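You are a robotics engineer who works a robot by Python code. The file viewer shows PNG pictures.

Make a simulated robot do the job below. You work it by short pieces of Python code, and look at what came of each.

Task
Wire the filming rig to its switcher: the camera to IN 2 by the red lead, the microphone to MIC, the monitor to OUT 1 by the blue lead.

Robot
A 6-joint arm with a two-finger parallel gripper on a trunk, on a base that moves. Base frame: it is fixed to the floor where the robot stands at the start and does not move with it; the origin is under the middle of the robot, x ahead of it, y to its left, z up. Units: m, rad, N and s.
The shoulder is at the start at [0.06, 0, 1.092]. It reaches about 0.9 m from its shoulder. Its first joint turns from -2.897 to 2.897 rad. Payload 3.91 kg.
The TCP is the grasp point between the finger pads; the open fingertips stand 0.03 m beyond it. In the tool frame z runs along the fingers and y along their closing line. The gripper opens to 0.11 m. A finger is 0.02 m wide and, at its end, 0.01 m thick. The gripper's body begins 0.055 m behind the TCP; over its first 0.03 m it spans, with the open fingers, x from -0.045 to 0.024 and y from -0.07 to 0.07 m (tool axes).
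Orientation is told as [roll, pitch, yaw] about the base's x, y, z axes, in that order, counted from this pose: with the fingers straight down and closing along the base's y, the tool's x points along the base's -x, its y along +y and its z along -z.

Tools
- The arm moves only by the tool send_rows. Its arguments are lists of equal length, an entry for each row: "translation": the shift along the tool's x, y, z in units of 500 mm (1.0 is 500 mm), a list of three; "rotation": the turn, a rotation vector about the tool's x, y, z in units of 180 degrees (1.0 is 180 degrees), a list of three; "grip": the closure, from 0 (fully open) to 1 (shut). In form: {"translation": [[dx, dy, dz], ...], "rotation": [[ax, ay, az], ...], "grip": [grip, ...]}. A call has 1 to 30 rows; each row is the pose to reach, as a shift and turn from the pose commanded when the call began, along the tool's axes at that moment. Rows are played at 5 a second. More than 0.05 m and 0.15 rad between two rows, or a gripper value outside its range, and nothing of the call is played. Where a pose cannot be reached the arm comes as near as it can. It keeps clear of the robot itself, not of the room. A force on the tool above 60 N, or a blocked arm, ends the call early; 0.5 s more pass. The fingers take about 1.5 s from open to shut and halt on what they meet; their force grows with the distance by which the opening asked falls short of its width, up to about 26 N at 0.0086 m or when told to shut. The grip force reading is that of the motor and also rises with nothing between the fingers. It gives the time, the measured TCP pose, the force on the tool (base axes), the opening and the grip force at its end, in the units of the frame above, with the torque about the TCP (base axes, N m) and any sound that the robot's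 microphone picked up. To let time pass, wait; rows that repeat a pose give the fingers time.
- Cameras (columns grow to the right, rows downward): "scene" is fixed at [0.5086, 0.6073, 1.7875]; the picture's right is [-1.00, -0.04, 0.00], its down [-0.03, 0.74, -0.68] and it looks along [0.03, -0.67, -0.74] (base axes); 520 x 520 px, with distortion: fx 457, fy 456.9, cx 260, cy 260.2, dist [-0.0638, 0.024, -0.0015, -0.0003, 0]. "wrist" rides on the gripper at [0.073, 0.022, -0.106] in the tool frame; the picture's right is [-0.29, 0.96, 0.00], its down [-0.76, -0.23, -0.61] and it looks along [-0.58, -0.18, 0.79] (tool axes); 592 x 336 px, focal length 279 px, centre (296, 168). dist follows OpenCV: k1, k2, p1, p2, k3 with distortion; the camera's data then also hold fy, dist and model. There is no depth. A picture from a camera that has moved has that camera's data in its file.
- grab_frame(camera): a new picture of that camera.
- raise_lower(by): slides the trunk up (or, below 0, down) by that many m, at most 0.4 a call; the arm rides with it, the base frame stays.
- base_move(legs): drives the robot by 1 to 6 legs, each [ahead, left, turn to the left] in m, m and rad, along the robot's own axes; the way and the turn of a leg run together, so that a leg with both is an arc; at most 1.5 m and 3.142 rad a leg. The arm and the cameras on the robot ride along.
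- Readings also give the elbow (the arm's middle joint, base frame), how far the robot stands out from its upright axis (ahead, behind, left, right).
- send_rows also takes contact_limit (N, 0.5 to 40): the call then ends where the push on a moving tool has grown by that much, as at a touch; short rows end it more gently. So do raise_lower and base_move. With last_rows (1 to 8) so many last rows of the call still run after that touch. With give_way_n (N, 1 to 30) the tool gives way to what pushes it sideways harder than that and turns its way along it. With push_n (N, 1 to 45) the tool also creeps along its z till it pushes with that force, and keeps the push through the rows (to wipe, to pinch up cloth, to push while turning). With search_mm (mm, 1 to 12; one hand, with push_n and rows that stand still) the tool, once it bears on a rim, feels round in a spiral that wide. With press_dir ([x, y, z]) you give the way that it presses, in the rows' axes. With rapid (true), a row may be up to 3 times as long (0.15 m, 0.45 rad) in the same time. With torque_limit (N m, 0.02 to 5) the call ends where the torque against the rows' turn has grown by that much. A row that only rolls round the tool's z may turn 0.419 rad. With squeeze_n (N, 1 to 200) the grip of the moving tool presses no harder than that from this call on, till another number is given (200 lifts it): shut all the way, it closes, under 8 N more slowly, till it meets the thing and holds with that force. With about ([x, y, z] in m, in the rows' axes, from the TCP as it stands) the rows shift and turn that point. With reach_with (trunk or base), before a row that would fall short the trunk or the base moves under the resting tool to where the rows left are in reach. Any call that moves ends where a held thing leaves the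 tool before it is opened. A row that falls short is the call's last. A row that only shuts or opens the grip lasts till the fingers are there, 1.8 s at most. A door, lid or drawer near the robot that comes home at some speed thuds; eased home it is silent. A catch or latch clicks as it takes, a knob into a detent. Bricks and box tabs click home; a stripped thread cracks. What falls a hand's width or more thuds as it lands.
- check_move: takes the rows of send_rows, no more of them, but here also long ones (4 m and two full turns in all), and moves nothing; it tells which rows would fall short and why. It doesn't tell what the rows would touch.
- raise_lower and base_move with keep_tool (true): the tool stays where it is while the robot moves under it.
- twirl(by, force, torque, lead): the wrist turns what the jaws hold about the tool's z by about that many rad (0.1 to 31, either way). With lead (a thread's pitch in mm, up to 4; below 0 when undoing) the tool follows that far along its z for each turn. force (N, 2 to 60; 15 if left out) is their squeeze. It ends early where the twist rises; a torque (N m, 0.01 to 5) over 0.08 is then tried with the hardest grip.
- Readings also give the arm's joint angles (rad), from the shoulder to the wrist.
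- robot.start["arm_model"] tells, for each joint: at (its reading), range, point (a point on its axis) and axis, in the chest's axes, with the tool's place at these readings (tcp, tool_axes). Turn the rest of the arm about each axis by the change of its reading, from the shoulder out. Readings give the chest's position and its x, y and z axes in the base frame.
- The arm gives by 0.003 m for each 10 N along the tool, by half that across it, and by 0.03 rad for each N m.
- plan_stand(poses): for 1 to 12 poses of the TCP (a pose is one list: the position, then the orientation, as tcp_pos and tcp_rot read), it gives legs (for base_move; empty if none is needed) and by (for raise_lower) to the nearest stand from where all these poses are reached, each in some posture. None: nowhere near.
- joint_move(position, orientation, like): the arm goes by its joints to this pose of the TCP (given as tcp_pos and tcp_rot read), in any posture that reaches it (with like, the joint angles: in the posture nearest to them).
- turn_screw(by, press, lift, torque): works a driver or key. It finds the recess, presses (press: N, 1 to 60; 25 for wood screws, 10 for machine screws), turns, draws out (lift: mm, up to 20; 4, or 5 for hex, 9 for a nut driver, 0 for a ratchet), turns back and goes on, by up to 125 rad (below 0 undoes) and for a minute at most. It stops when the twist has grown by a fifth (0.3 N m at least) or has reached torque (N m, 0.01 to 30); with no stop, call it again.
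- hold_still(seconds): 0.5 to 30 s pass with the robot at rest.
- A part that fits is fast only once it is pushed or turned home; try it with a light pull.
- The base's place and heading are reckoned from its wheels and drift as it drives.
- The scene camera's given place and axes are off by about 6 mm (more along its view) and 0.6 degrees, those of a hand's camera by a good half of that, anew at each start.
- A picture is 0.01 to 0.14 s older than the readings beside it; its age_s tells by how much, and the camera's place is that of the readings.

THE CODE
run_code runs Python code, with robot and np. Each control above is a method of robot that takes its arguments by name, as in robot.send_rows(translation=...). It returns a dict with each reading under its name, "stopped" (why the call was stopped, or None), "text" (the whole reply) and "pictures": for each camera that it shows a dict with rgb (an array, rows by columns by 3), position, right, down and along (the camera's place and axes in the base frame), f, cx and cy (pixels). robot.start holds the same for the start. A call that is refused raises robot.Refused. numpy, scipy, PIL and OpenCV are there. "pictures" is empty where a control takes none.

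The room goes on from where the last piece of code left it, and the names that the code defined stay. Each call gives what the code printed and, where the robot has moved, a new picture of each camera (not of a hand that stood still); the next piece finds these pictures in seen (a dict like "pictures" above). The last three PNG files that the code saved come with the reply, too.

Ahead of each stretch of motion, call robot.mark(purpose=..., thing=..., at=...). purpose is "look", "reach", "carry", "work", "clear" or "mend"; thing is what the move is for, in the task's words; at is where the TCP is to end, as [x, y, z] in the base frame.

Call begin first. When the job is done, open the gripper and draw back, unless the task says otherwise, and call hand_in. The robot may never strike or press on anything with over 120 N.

Request:
begin()

```text
The code runs in /workdir/runs/start0.
clock: 0.0
tcp_pos: [0.2888, 0.3373, 1.1805]
tcp_rot: [0.0, 0.002, 0.0]
contact_force: [0.8, 0.8, 0.2]
ft_torque: [0.0, 0.0, -0.01]
opening: 0.11
grasp_force: 0.1
joint angles: [-0.972, 0.29, 0.0, 1.382, 0.0, 1.47, 0.972]
elbow: [0.0999, 0.0607, 1.4515]
trunk travel left (down, up): [-0.532, 0.058]
robot x, y, heading: [0.0011, 0.0002, -0.0]
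stands out: [0.343, 0.296, 0.407, 0.296]
chest position: [0.0004, 0.0012, 1.0925]
chest axes: [[1.0, 0.0, -0.0002], [0.0, 1.0, -0.0011], [0.0002, 0.0011, 1.0]]
at 0 s; pictures: scene, wrist
```

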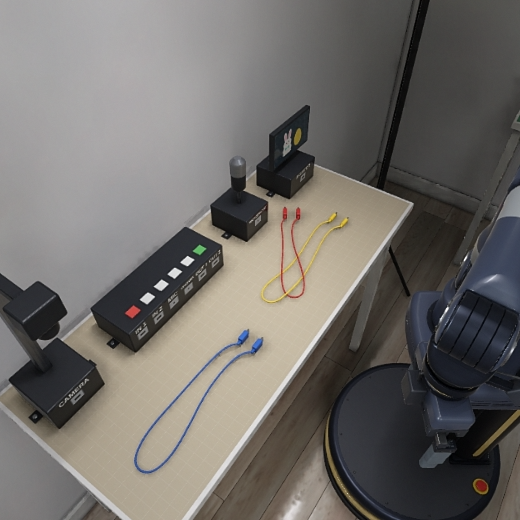

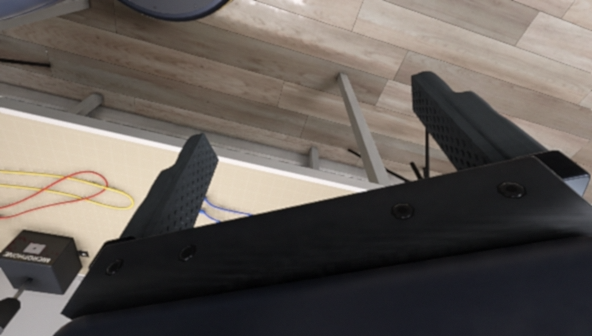

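```python
import numpy as np, cv2
from PIL import Image
s=robot.start
for k,v in s.items():
    if k!='pictures': print(k, v)
for c,p in s['pictures'].items():
    print(c,{k:v for k,v in p.items() if k!='rgb'})
im=Image.fromarray(s['pictures']['scene']['rgb'])
im.resize((1560,1560),Image.LANCZOS).save('s0.png')
im.crop((0,220,260,480)).resize((1300,1300),Image.BICUBIC).save('s1.png')
im.crop((180,90,380,310)).resize((1200,1320),Image.BICUBIC).save('s2.png')
```

```text
stopped None
text clock: 0.0
tcp_pos: [0.2888, 0.3373, 1.1805]
tcp_rot: [0.0, 0.002, 0.0]
contact_force: [0.8, 0.8, 0.2]
ft_torque: [0.0, 0.0, -0.01]
opening: 0.11
grasp_force: 0.1
joint angles: [-0.972, 0.29, 0.0, 1.382, 0.0, 1.47, 0.972]
elbow: [0.0999, 0.0607, 1.4515]
trunk travel left (down, up): [-0.532, 0.058]
robot x, y, heading: [0.0011, 0.0002, -0.0]
stands out: [0.343, 0.296, 0.407, 0.296]
chest position: [0.0004, 0.0012, 1.0925]
chest axes: [[1.0, 0.0, -0.0002], [0.0, 1.0, -0.0011], [0.0002, 0.0011, 1.0]]
clock 0.0
tcp_pos [0.2888, 0.3373, 1.1805]
tcp_rot [0.0, 0.002, 0.0]
contact_force [0.8, 0.8, 0.2]
ft_torque [0.0, 0.0, -0.01]
opening 0.11
grasp_force 0.1
joint angles [-0.972, 0.29, 0.0, 1.382, 0.0, 1.47, 0.972]
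elbow [0.0999, 0.0607, 1.4515]
trunk travel left (down, up) [-0.532, 0.058]
robot x, y, heading [0.0011, 0.0002, -0.0]
stands out [0.343, 0.296, 0.407, 0.296]
chest position [0.0004, 0.0012, 1.0925]
chest axes [[1.0, 0.0, -0.0002], [0.0, 1.0, -0.0011], [0.0002, 0.0011, 1.0]]
arm_model {'at': [-0.97267, 0.28955, 0.0, 1.38178, 0.0, 1.47027, 0.97267], 'range': [[-2.86234, 2.86234], [-1.46608, 2.05949], [0.0, 0.0], [0.03491, 2.6529], [-2.86234, 2.86234], [-2.00713, 2.00713], [-3.00197, 3.00197]], 'point': [[0.0599, -0.001, -0.1655], [0.0598, -0.0012, 0.0002], [0.0774, 0.0245, 0.1049], [0.1021, 0.0606, 0.3577], [0.1606, 0.1465, 0.3171], [0.2887, 0.3344, 0.2944], [0.2887, 0.3345, 0.2244]], 'axis': [[0.0002, 0.0011, -1.0], [-0.8264, 0.5631, 0.0005], [0.0, 0.0, 0.0], [-0.8264, 0.5631, 0.0005], [0.5602, 0.8223, -0.0993], [-0.8264, 0.5631, 0.0004], [0.0003, 0.0011, -1.0]], 'slides': [False, False, False, False, False, False, False], 'tcp': [0.2887, 0.3346, 0.0894], 'tool_axes': [[-1.0, 0.0, -0.0003], [0.0, 1.0, 0.0011], [0.0003, 0.0011, -1.0]]}
scene {'position': array([0.5086, 0.6073, 1.7875]), 'right': array([-0.9992, -0.0406,  0.    ]), 'down': array([-0.0299,  0.737 , -0.6752]), 'along': array([ 0.0274, -0.6746, -0.7377]), 'f': 457.0, 'cx': 260.0, 'cy': 260.2, 'fy': 456.9, 'dist': array([-0.0638,  0.024 , -0.0015, -0.0003,  0.    ]), 'model': 'radial', 'age_s': 0.08}
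wrist {'position': array([0.2168, 0.3583, 1.2851]), 'right': array([ 0.2893,  0.9573, -0.0015]), 'down': array([ 0.7599, -0.2287,  0.6085]), 'along': array([ 0.5821, -0.1772, -0.7936]), 'f': 278.9, 'cx': 296.0, 'cy': 168.0, 'age_s': 0.037}
at 0 s; pictures: s0.png, s1.png, s2.png
```

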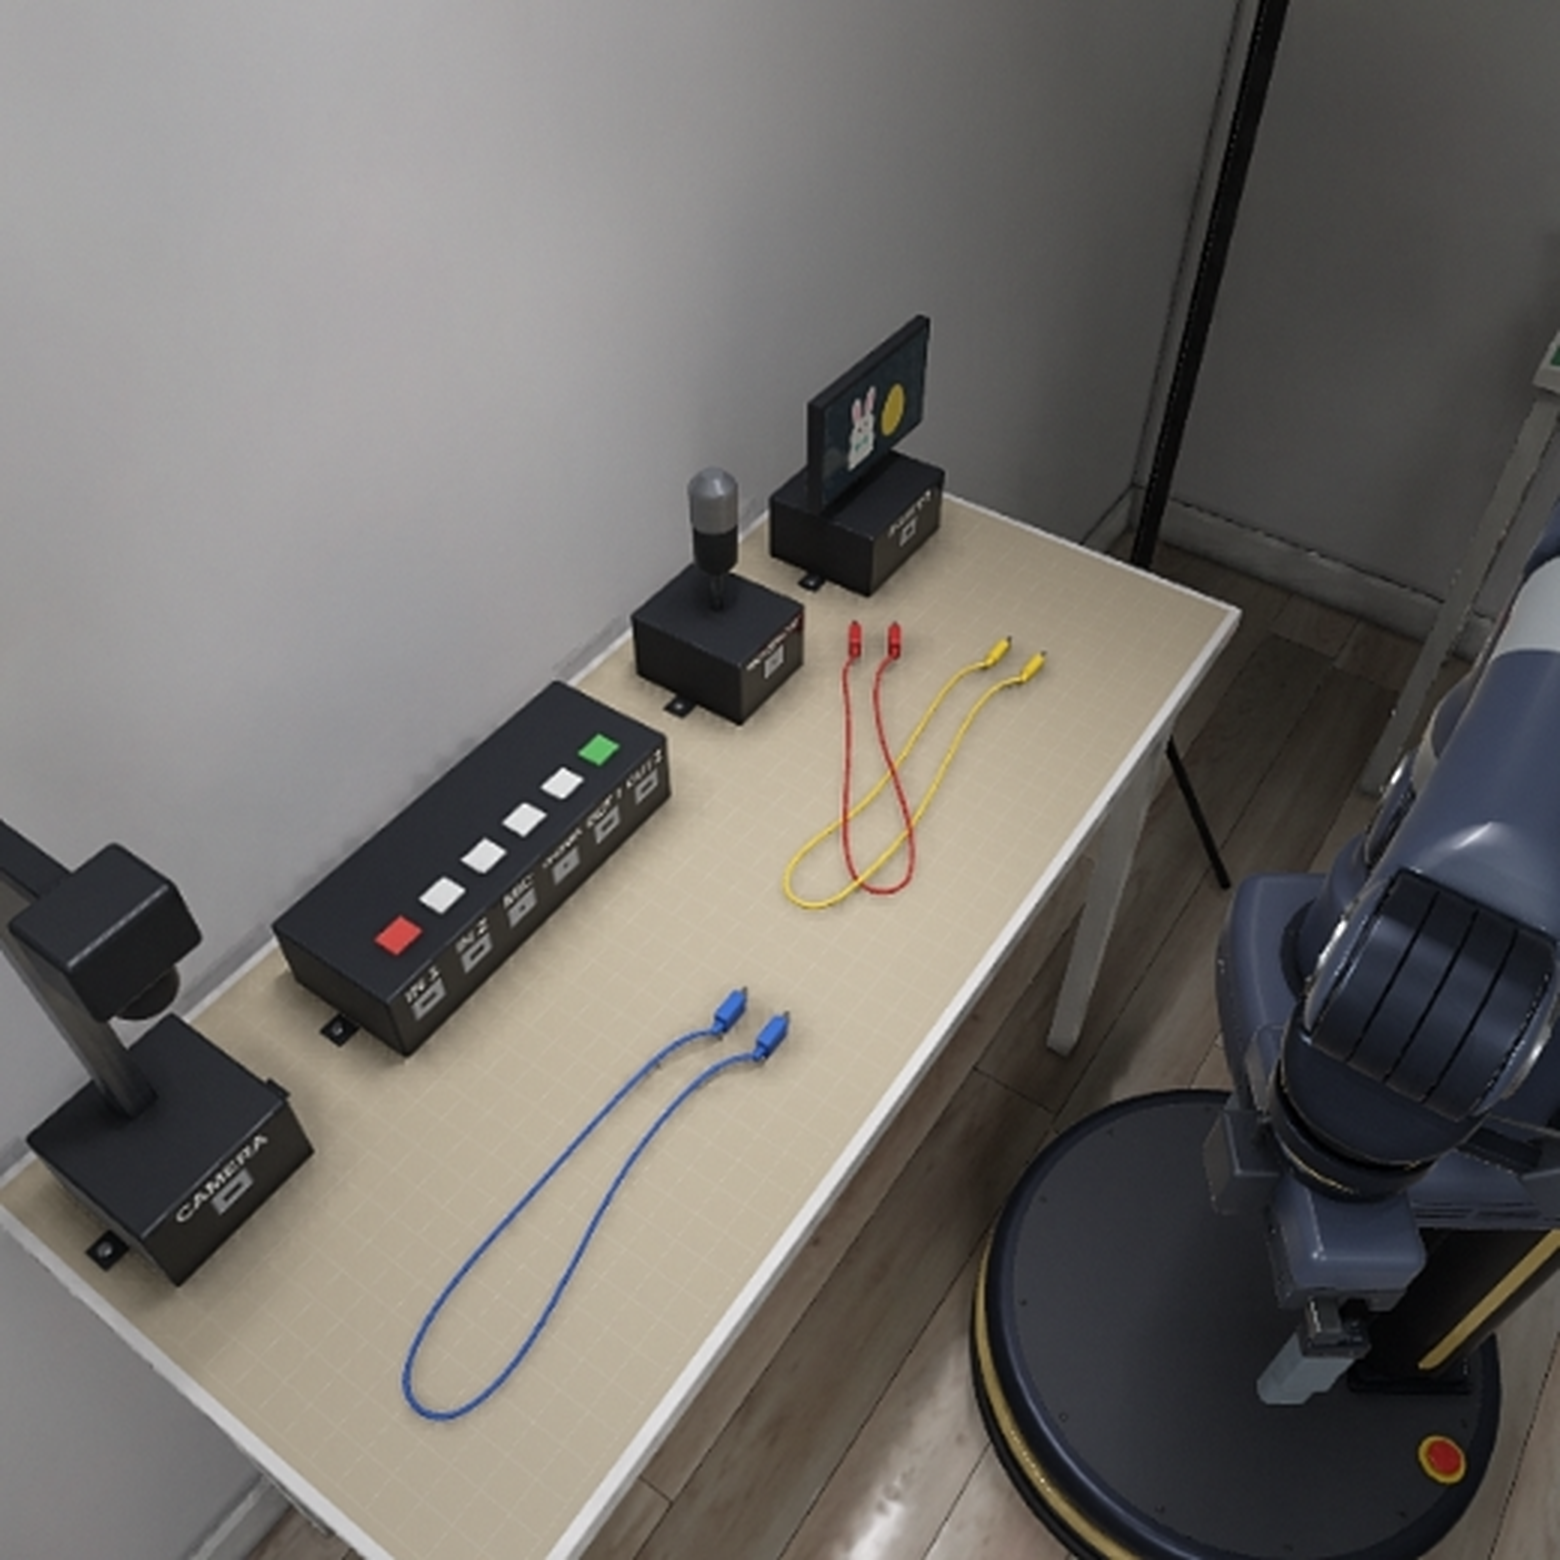

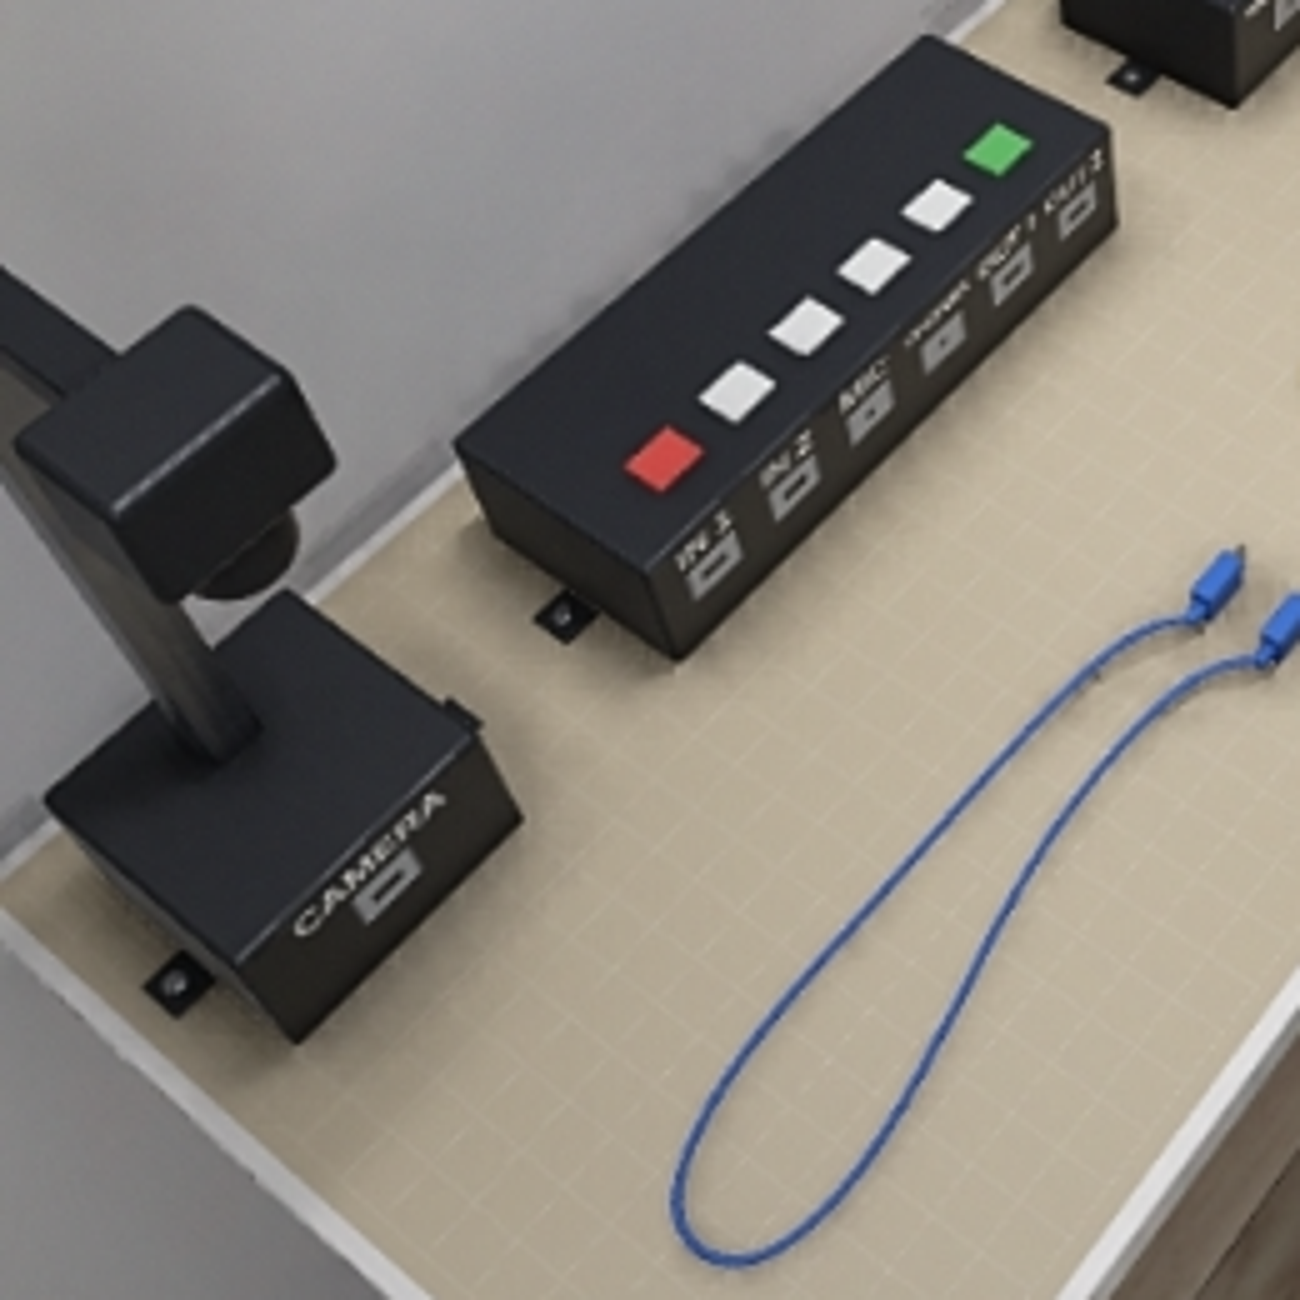

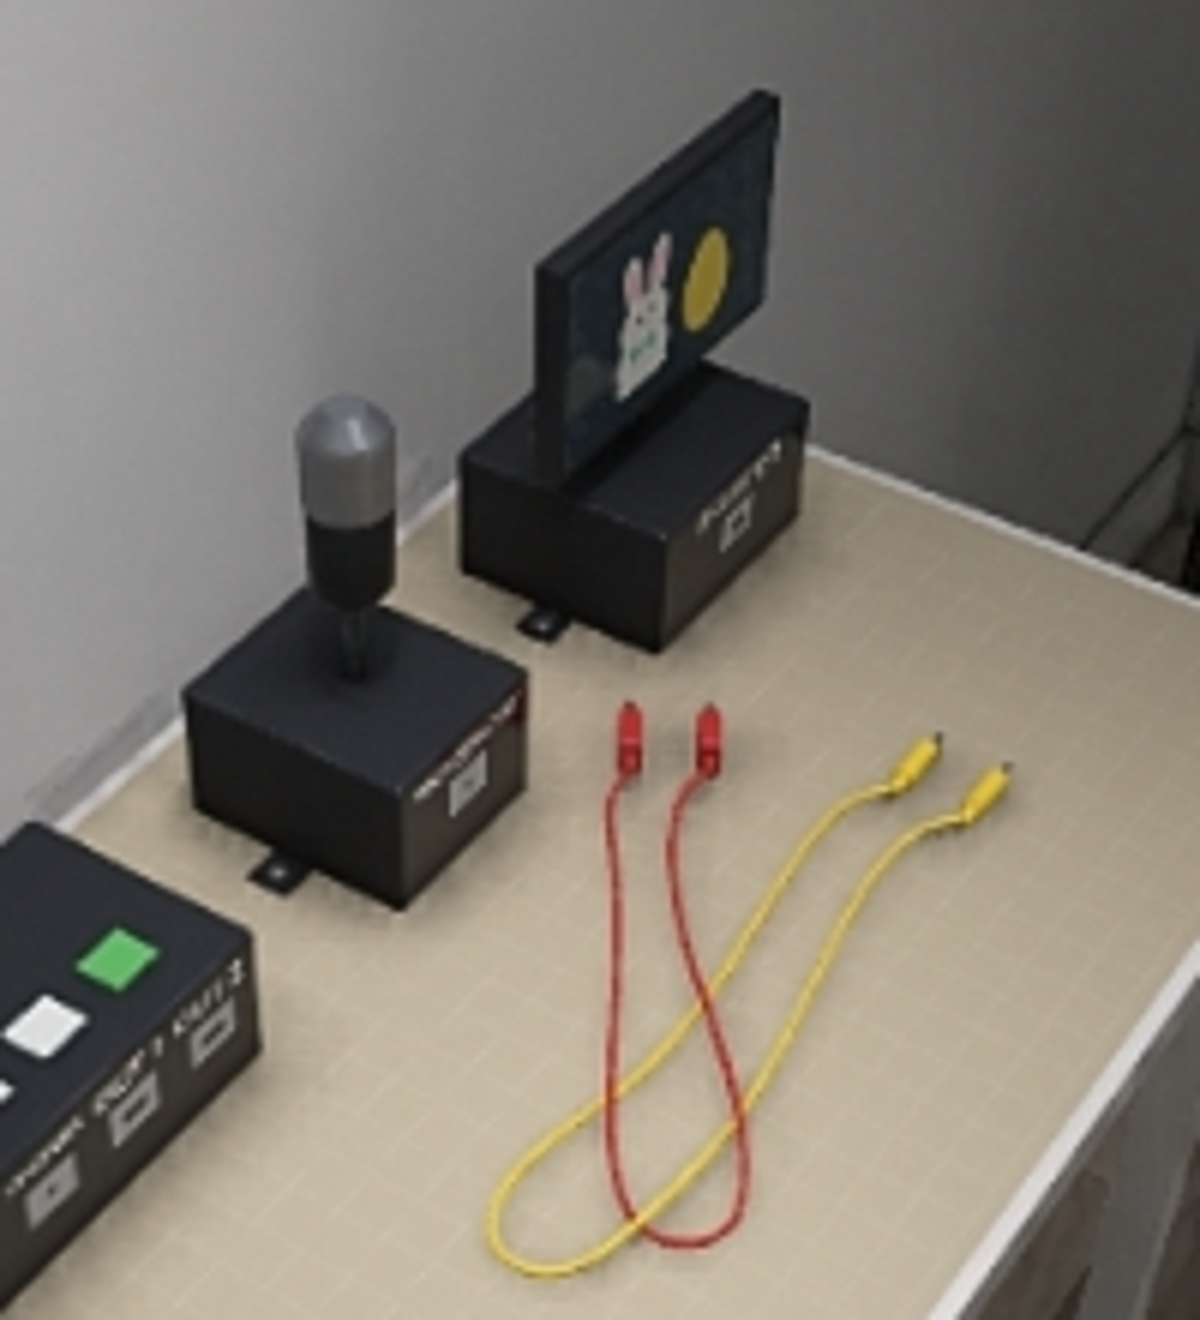

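```python
S0=s['pictures']['scene']; W0=s['pictures']['wrist']
def ray(p,u,v):
    K=np.array([[p['f'],0,p['cx']],[0,p.get('fy',p['f']),p['cy']],[0,0,1]])
    d=np.array(p.get('dist',np.zeros(5)),float)
    x,y=cv2.undistortPoints(np.array([[[u,v]]],float),K,d)[0,0]
    r=x*np.array(p['right'])+y*np.array(p['down'])+np.array(p['along'])
    return r/np.linalg.norm(r)
def proj(p,X):
    X=np.atleast_2d(np.array(X,float))-np.array(p['position'])
    R=np.array([p['right'],p['down'],p['along']])
    K=np.array([[p['f'],0,p['cx']],[0,p.get('fy',p['f']),p['cy']],[0,0,1]])
    d=np.array(p.get('dist',np.zeros(5)),float)
    return cv2.projectPoints((X@R.T).reshape(-1,1,3),np.zeros(3),np.zeros(3),K,d)[0].reshape(-1,2)
def onz(p,u,v,z):
    r=ray(p,u,v); o=np.array(p['position']); return o+r*(z-o[2])/r[2]
def tri(obs):
    A=np.zeros((3,3));b=np.zeros(3)
    for p,u,v in obs:
        r=ray(p,u,v);M=np.eye(3)-np.outer(r,r);A+=M;b+=M@np.array(p['position'])
    X=np.linalg.solve(A,b)
    return X,[np.round(proj(p,X)[0]-[u,v],2) for p,u,v in obs]
def crop(p,box,k,name,grid=10,gamma=1.0):
    x0,y0,x1,y1=box
    a=p['rgb'] if isinstance(p,dict) else p
    a=a[y0:y1,x0:x1]
    if gamma!=1: a=(255*(a/255.)**gamma).astype(np.uint8)
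    a=cv2.resize(a,None,fx=k,fy=k,interpolation=cv2.INTER_CUBIC).copy()
    if grid:
        for x in range((x0//grid+1)*grid,x1,grid):
            X=int((x-x0+0.5)*k); cv2.line(a,(X,0),(X,10),(0,255,255),1); cv2.putText(a,str(x),(X-12,22),0,0.4,(0,255,255),1)
        for y in range((y0//grid+1)*grid,y1,grid):
            Y=int((y-y0+0.5)*k); cv2.line(a,(0,Y),(10,Y),(0,255,255),1); cv2.putText(a,str(y),(12,Y+4),0,0.4,(0,255,255),1)
    Image.fromarray(a).save(name); return a
crop(W0,(0,90,280,336),5,'w0.png')
crop(S0,(190,130,360,320),7,'s2.png',gamma=0.7)
```

```text
at 0 s; pictures: w0.png, s2.png
```

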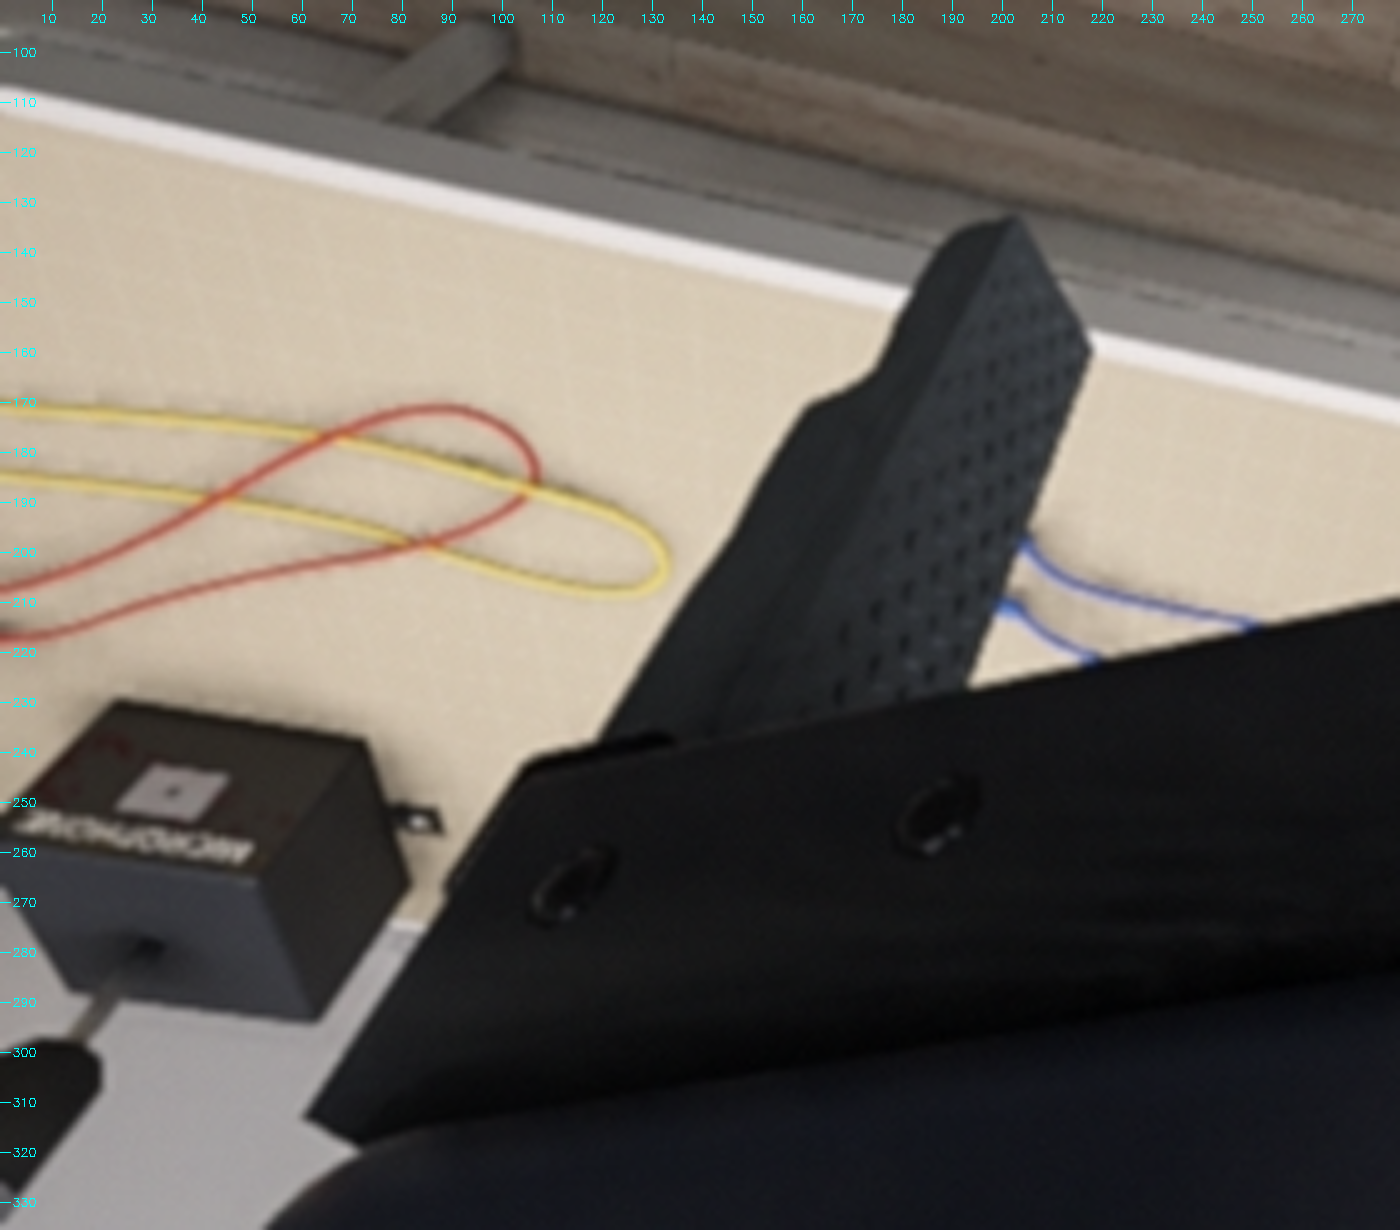

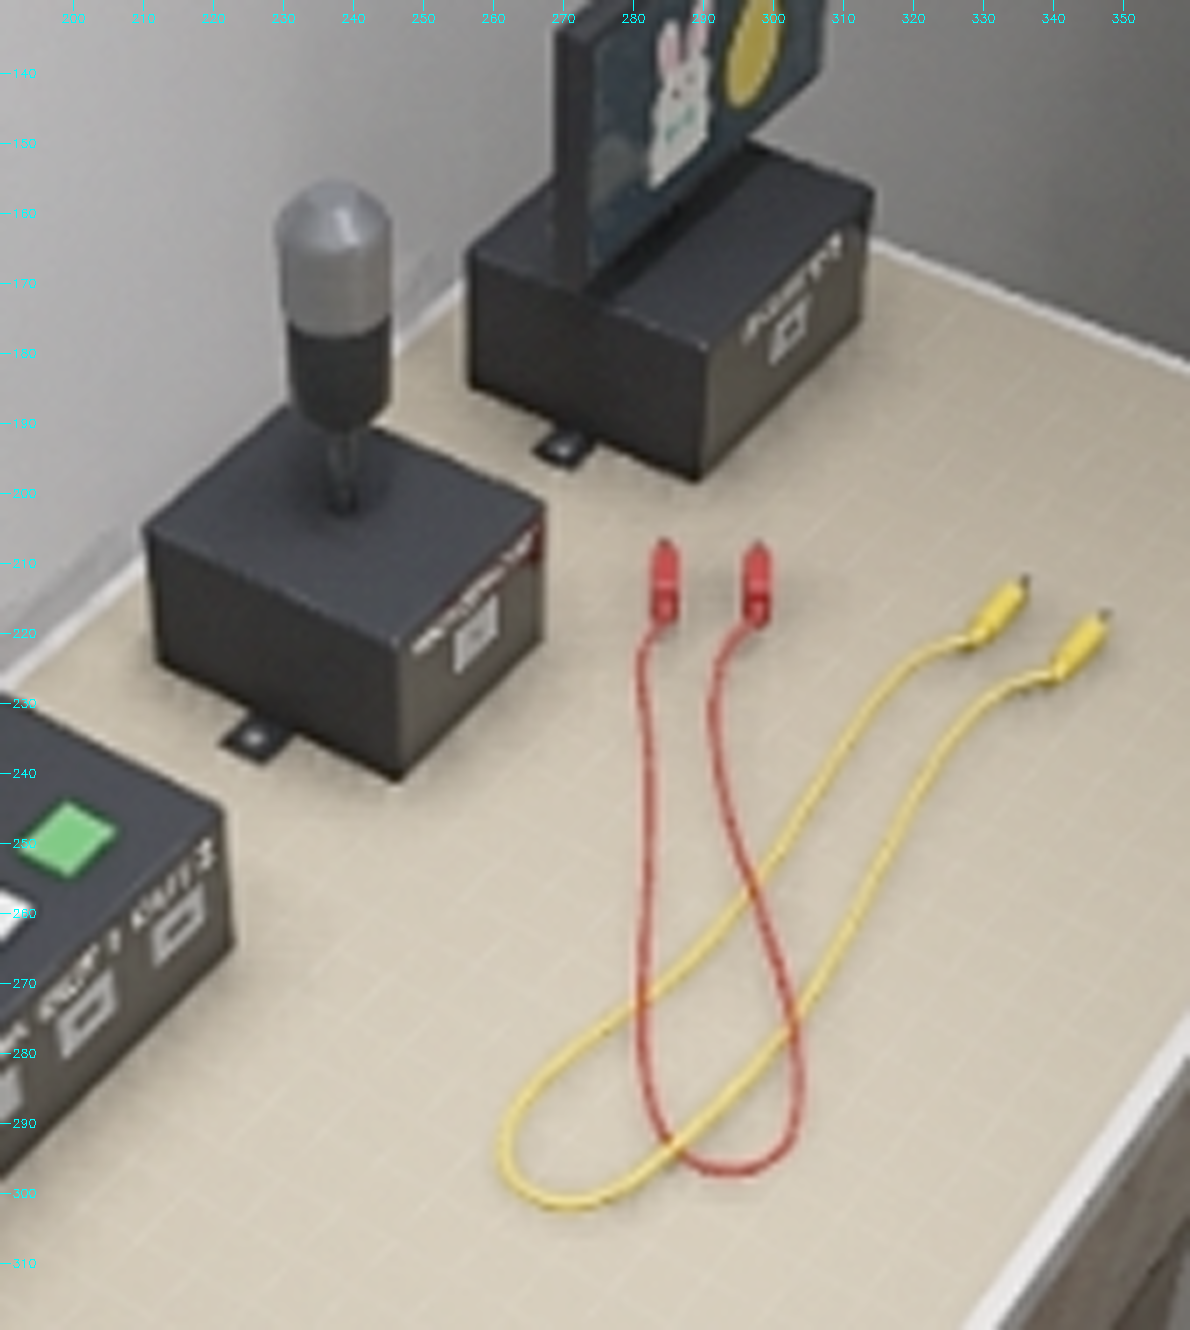

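```python
def sp(X,Y): return (190+X/7-0.5,130+Y/7-0.5)
def wp(X,Y): return (X/5-0.5,90+Y/5-0.5)
prs={'screw':((256,738),(419,820)),'bot_l':((398,782),(365,740)),'bot_r':((544,640),(117,699)),'top_l':((396,643),(257,880)),'backbot':((157,660),(410,884)),'backtop':((143,526),(318,1021)),'sock':((477,634),(172,791)),
'x1':((752,890),(222,494)),'x2':((642,1000),(420,544)),'x3':((796,1022),(333,437)),'x4':((675,1150),(530,488))}
for k,(a,b) in prs.items():
    print(k,*tri([(S0,*sp(*a)),(W0,*wp(*b))]))
```

```text
screw [ 0.64744747 -0.35000177  0.8461467 ] [array([-0.02,  0.09]), array([-0.1 ,  0.01])]
bot_l [ 0.58599944 -0.32636795  0.84669915] [array([ 0.05, -0.04]), array([ 0.12, -0.05])]
bot_r [ 0.52771414 -0.4172043   0.84586134] [array([ 0.2 , -0.22]), array([ 0.56, -0.11])]
top_l [ 0.58544527 -0.32490991  0.9251784 ] [array([-0.11,  0.23]), array([-0.38,  0.08])]
backbot [ 0.69447956 -0.39798872  0.84501501] [array([ 0.07, -0.06]), array([ 0.14, -0.06])]
backtop [ 0.6938914 -0.3952465  0.923104 ] [array([ 0.09, -0.08]), array([ 0.2 , -0.09])]
sock [ 0.55486123 -0.37269546  0.888782  ] [array([ 0.14, -0.14]), array([ 0.37, -0.09])]
x1 [ 0.44071178 -0.2760789   0.83887805] [array([-0.32,  0.55]), array([-1.09,  0.12])]
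x2 [ 0.48504445 -0.20800173  0.84621937] [array([-0.41,  0.83]), array([-1.41,  0.27])]
x3 [ 0.42557224 -0.19943265  0.84542966] [array([-0.5 ,  0.94]), array([-1.76,  0.24])]
x4 [ 0.47110794 -0.13552887  0.84762298] [array([-0.06,  0.17]), array([-0.24,  0.04])]
at 0 s; pictures: none, as the robot has not moved
```

```python
ZT=0.844
def ortho(p,z,xr,yr,res,name,step=0.05,gamma=1):
    # image: up = +x, left = +y
    xs=np.arange(xr[1],xr[0],-res); ys=np.arange(yr[1],yr[0],-res)
    YY,XX=np.meshgrid(ys,xs)
    P=np.stack([XX.ravel(),YY.ravel(),np.full(XX.size,z)],1)
    uv=proj(p,P).astype(np.float32)
    a=cv2.remap(p['rgb'],uv[:,0].reshape(XX.shape),uv[:,1].reshape(XX.shape),cv2.INTER_CUBIC).copy()
    if gamma!=1: a=(255*(a/255.)**gamma).astype(np.uint8)
    for x in np.arange(np.ceil(xr[0]/step)*step,xr[1],step):
        r=int((xr[1]-x)/res); cv2.line(a,(0,r),(15,r),(0,255,255),1); cv2.putText(a,'%.2f'%x,(16,r+4),0,0.45,(0,255,255),1)
    for y in np.arange(np.ceil(yr[0]/step)*step,yr[1],step):
        c=int((yr[1]-y)/res); cv2.line(a,(c,0),(c,15),(0,255,255),1); cv2.putText(a,'%.2f'%y,(c-18,28),0,0.4,(0,255,255),1)
    if name: Image.fromarray(a).save(name)
    return a
ortho(S0,ZT,(0.1,1.2),(-0.85,0.55),0.001,'o.png');
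crop(S0,(80,220,230,360),9,'s3.png',gamma=0.7);
crop(S0,(0,330,120,440),10,'s4.png',gamma=0.7);
```

```text
at 0 s; pictures: o.png, s3.png, s4.png
```

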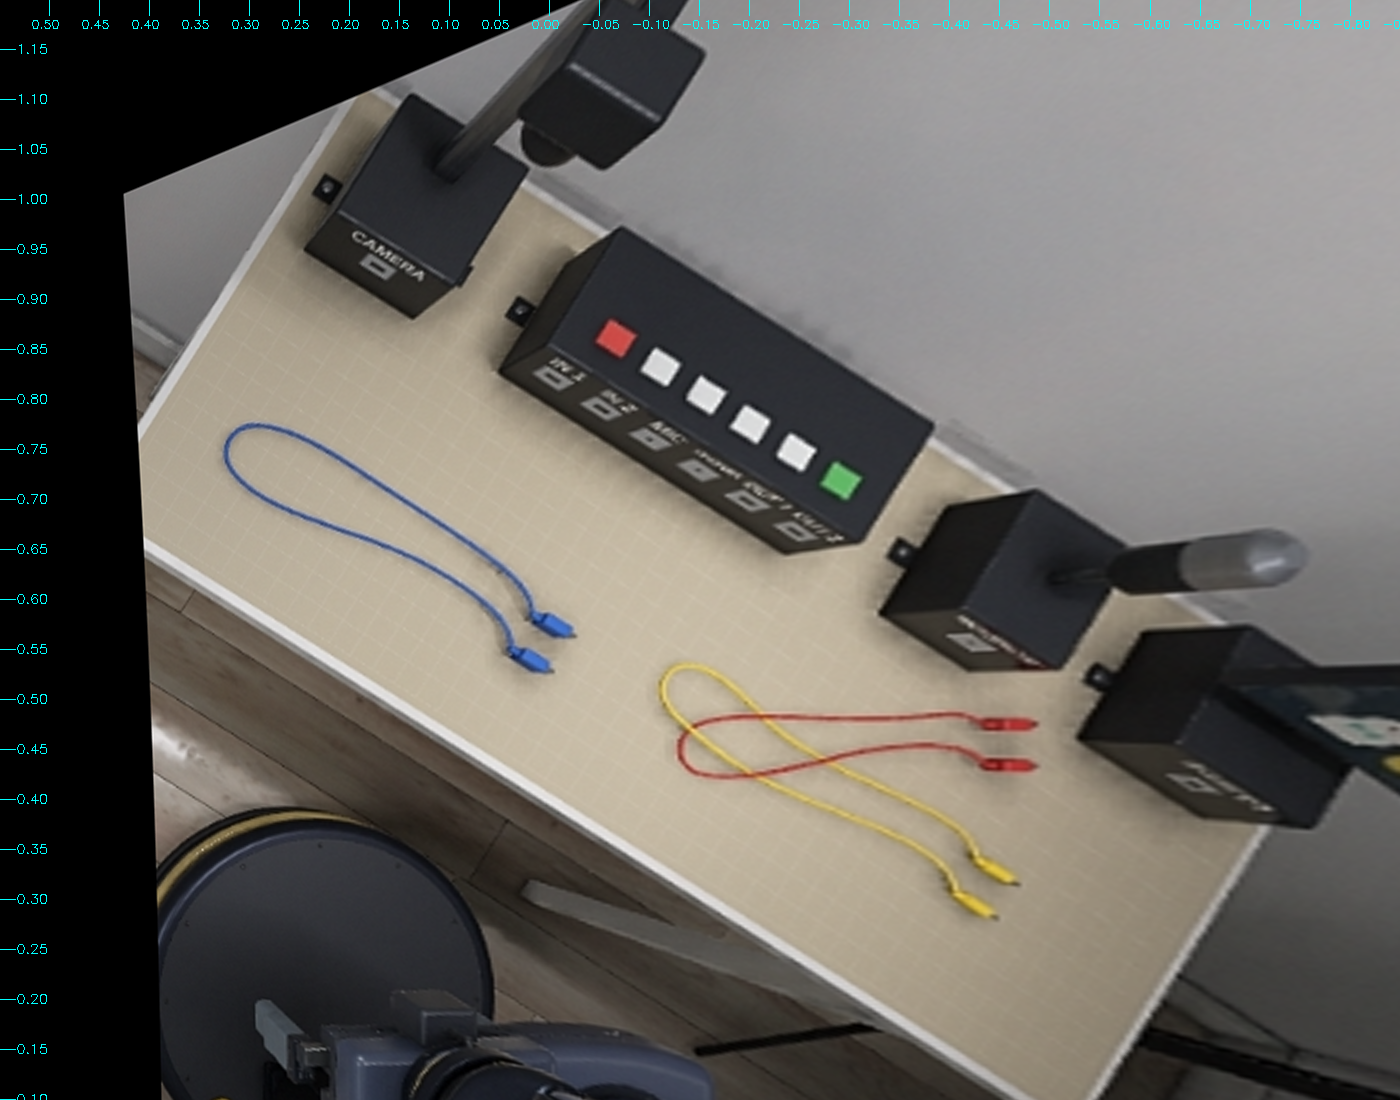

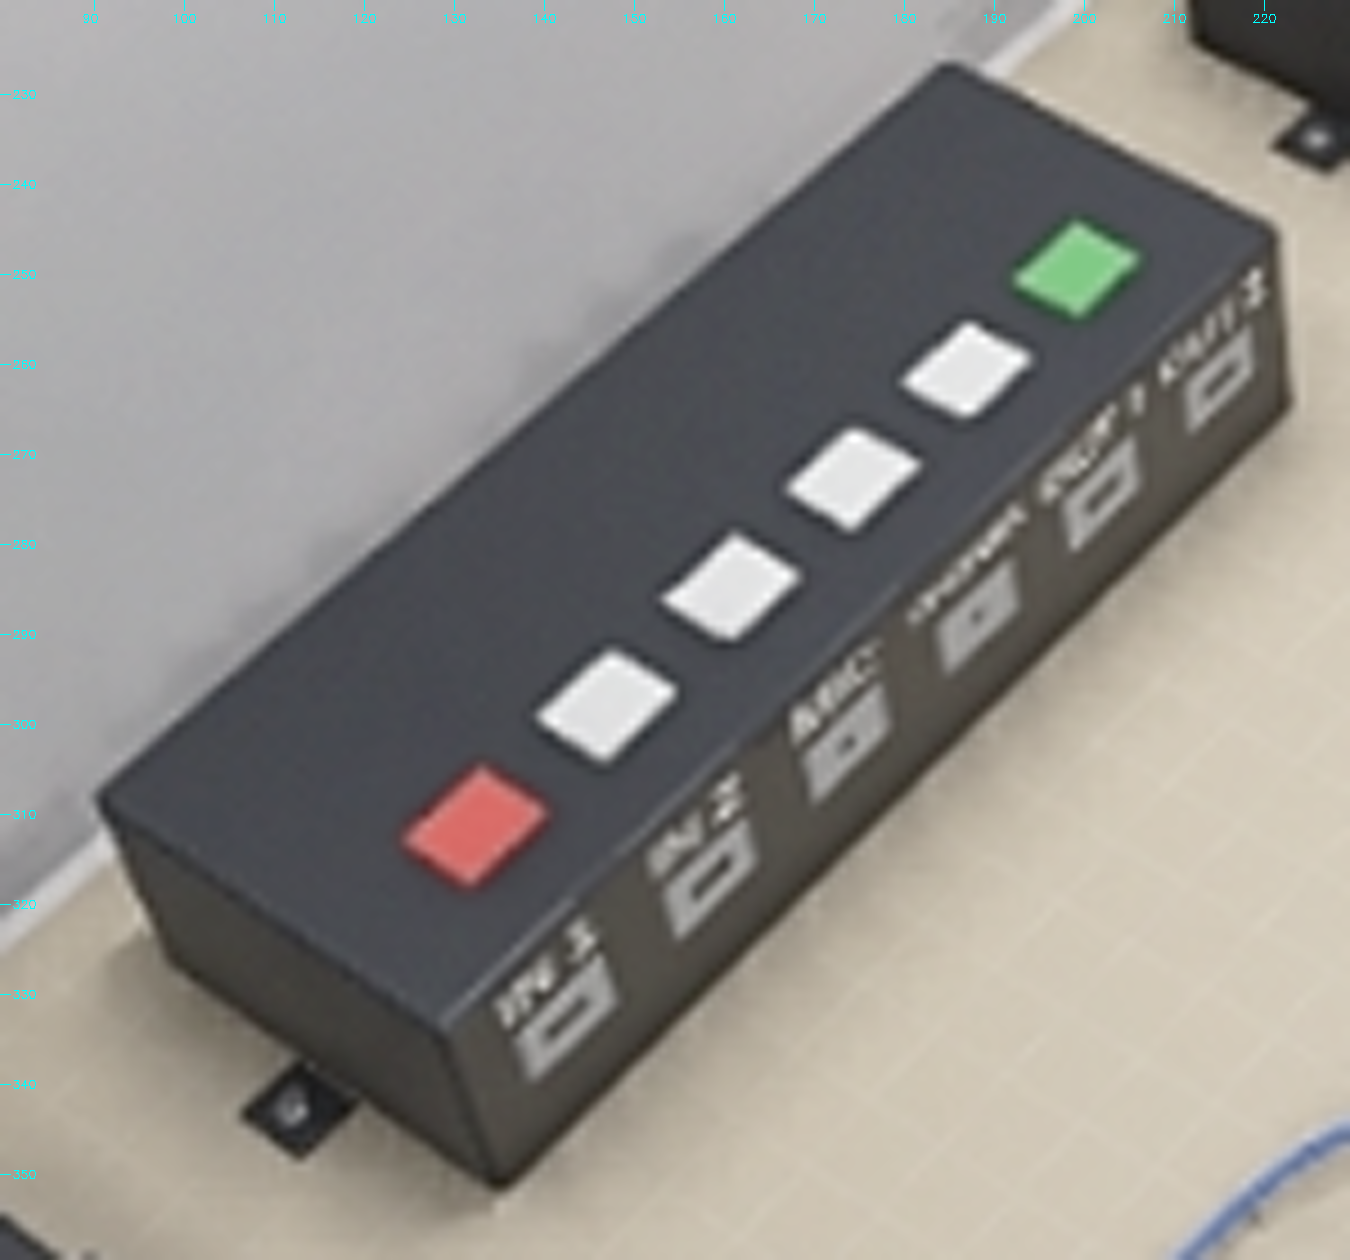

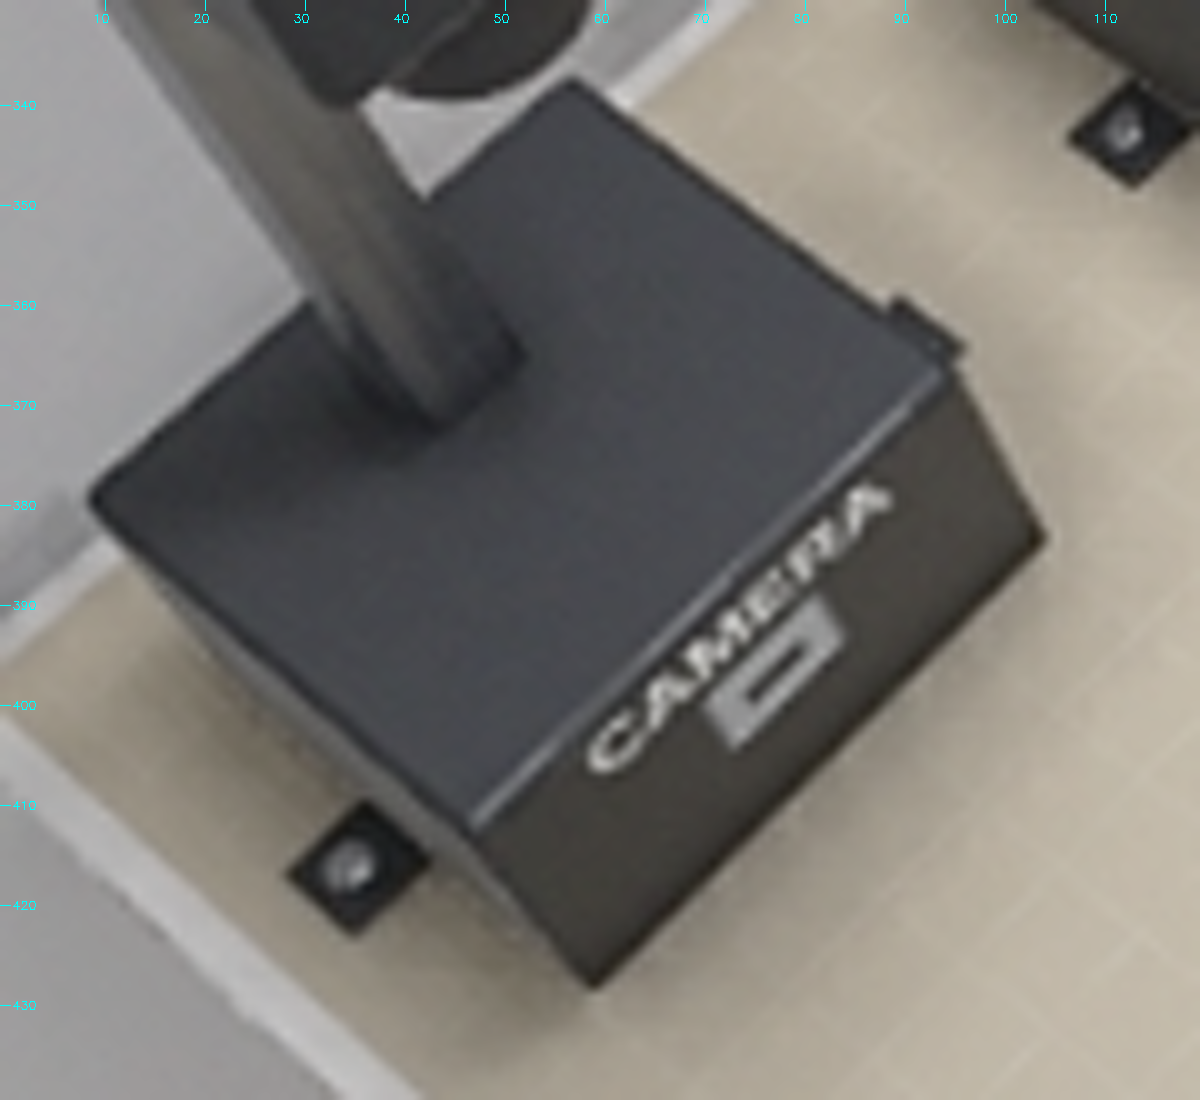

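```python
def s3(X,Y): return (80+X/9-0.5,220+Y/9-0.5)
def s4(X,Y): return (X/10-0.5,330+Y/10-0.5)
pts={'swL':s3(500,1192),'swR':s3(1294,405),'camL':s4(593,991),'camR':s4(1047,540),'micL':sp(398,782),'micR':sp(544,640),'monL':sp(697,484),'monR':sp(862,320)}
P={k:onz(S0,*v,ZT) for k,v in pts.items()}
for n in ['sw','cam','mic','mon']:
    d=P[n+'L']-P[n+'R']; print(n,P[n+'L'].round(4),P[n+'R'].round(4),np.linalg.norm(d).round(4),np.degrees(np.arctan2(d[1],d[0]))-90)
TH=np.radians(-32.2); A=np.array([np.cos(TH),np.sin(TH),0]); L=np.array([-np.sin(TH),np.cos(TH),0]); Z=np.array([0,0,1.])
def T(X): X=np.array(X); return np.array([X@A,X@L,X[2]])
def B(a,l,z): return a*A+l*L+z*Z
for k in P: print(k,T(P[k]).round(4))
def onplane(p,u,v,X0,n):
    r=ray(p,u,v);o=np.array(p['position']);return o+r*((X0-o)@n)/(r@n)
for k,uv,ref in [('IN1',s3(566,1018),'swL'),('IN2',s3(710,880),'swL'),('MIC',s3(847,744),'swL'),('PH',s3(977,617),'swL'),('OUT1',s3(1101,496),'swL'),('OUT2',s3(1219,382),'swL'),('cam',s4(775,675),'camL'),('mic',sp(477,634),'micL'),('mon',sp(790,332),'monL')]:
    print(k,T(onplane(S0,*uv,P[ref],A)).round(4))
for uv in [(185,519),(270,410),(350,297),(413,204)]: print('edge',T(onz(S0,*uv,ZT)).round(3))
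for uv in [(405,330),(410,295),(420,291),(410,362)]:
    print('chest',[onz(S0,*uv,z).round(3) for z in (0.85,0.93)])
print('leg',T(onz(S0,354,349,0)).round(3), T(onz(W0,343,76,0)).round(3), T(onz(W0,97,97,0)).round(3),T(onz(W0,314,150,0)).round(3))
crop(S0,(320,250,520,520),5,'s5.png',gamma=0.7);
crop(W0,(0,0,592,336),2,'w0.png',grid=20,gamma=0.8);
crop(S0,(0,250,120,400),8,'s4.png',gamma=0.6);
```

```text
sw [0.8286 0.0525 0.844 ] [ 0.6448 -0.2352  0.844 ] 0.3414 -32.56895978938112
cam [0.9508 0.247  0.844 ] [0.8809 0.1377 0.844 ] 0.1297 -32.584634852351186
mic [ 0.5863 -0.3287  0.844 ] [ 0.5283 -0.418   0.844 ] 0.1065 -33.0205061827198
mon [ 0.4616 -0.5257  0.844 ] [ 0.3815 -0.6521  0.844 ] 0.1496 -32.386217620685244
swL [0.6732 0.486  0.844 ]
swR [0.671  0.1446 0.844 ]
camL [0.6729 0.7157 0.844 ]
camR [0.6721 0.586  0.844 ]
micL [0.6713 0.0343 0.844 ]
micR [ 0.6698 -0.0722  0.844 ]
monL [ 0.6708 -0.1989  0.844 ]
monR [ 0.6703 -0.3485  0.844 ]
IN1 [0.6732 0.4504 0.8827]
IN2 [0.6732 0.3956 0.8814]
MIC [0.6732 0.3403 0.8819]
PH [0.6732 0.2852 0.8816]
OUT1 [0.6732 0.23   0.8813]
OUT2 [0.6732 0.1748 0.8806]
cam [0.6729 0.65   0.8829]
mic [ 0.6713 -0.0236  0.8834]
mon [ 0.6708 -0.2767  0.8814]
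edge [0.34  0.694 0.844]
edge [0.329 0.424 0.844]
edge [0.328 0.048 0.844]
edge [ 0.332 -0.402  0.844]
chest [array([ 0.178, -0.032,  0.85 ]), array([0.206, 0.023, 0.93 ])]
chest [array([ 0.146, -0.142,  0.85 ]), array([ 0.177, -0.078,  0.93 ])]
chest [array([ 0.117, -0.157,  0.85 ]), array([ 0.15 , -0.092,  0.93 ])]
chest [array([0.181, 0.057, 0.85 ]), array([0.209, 0.104, 0.93 ])]
leg [ 0.375 -0.355  0.   ] [0.367 0.746 0.   ] [ 0.781 -0.37   0.   ] [ 0.796  0.741 -0.   ]
at 0 s; pictures: s5.png, w0.png, s4.png
```

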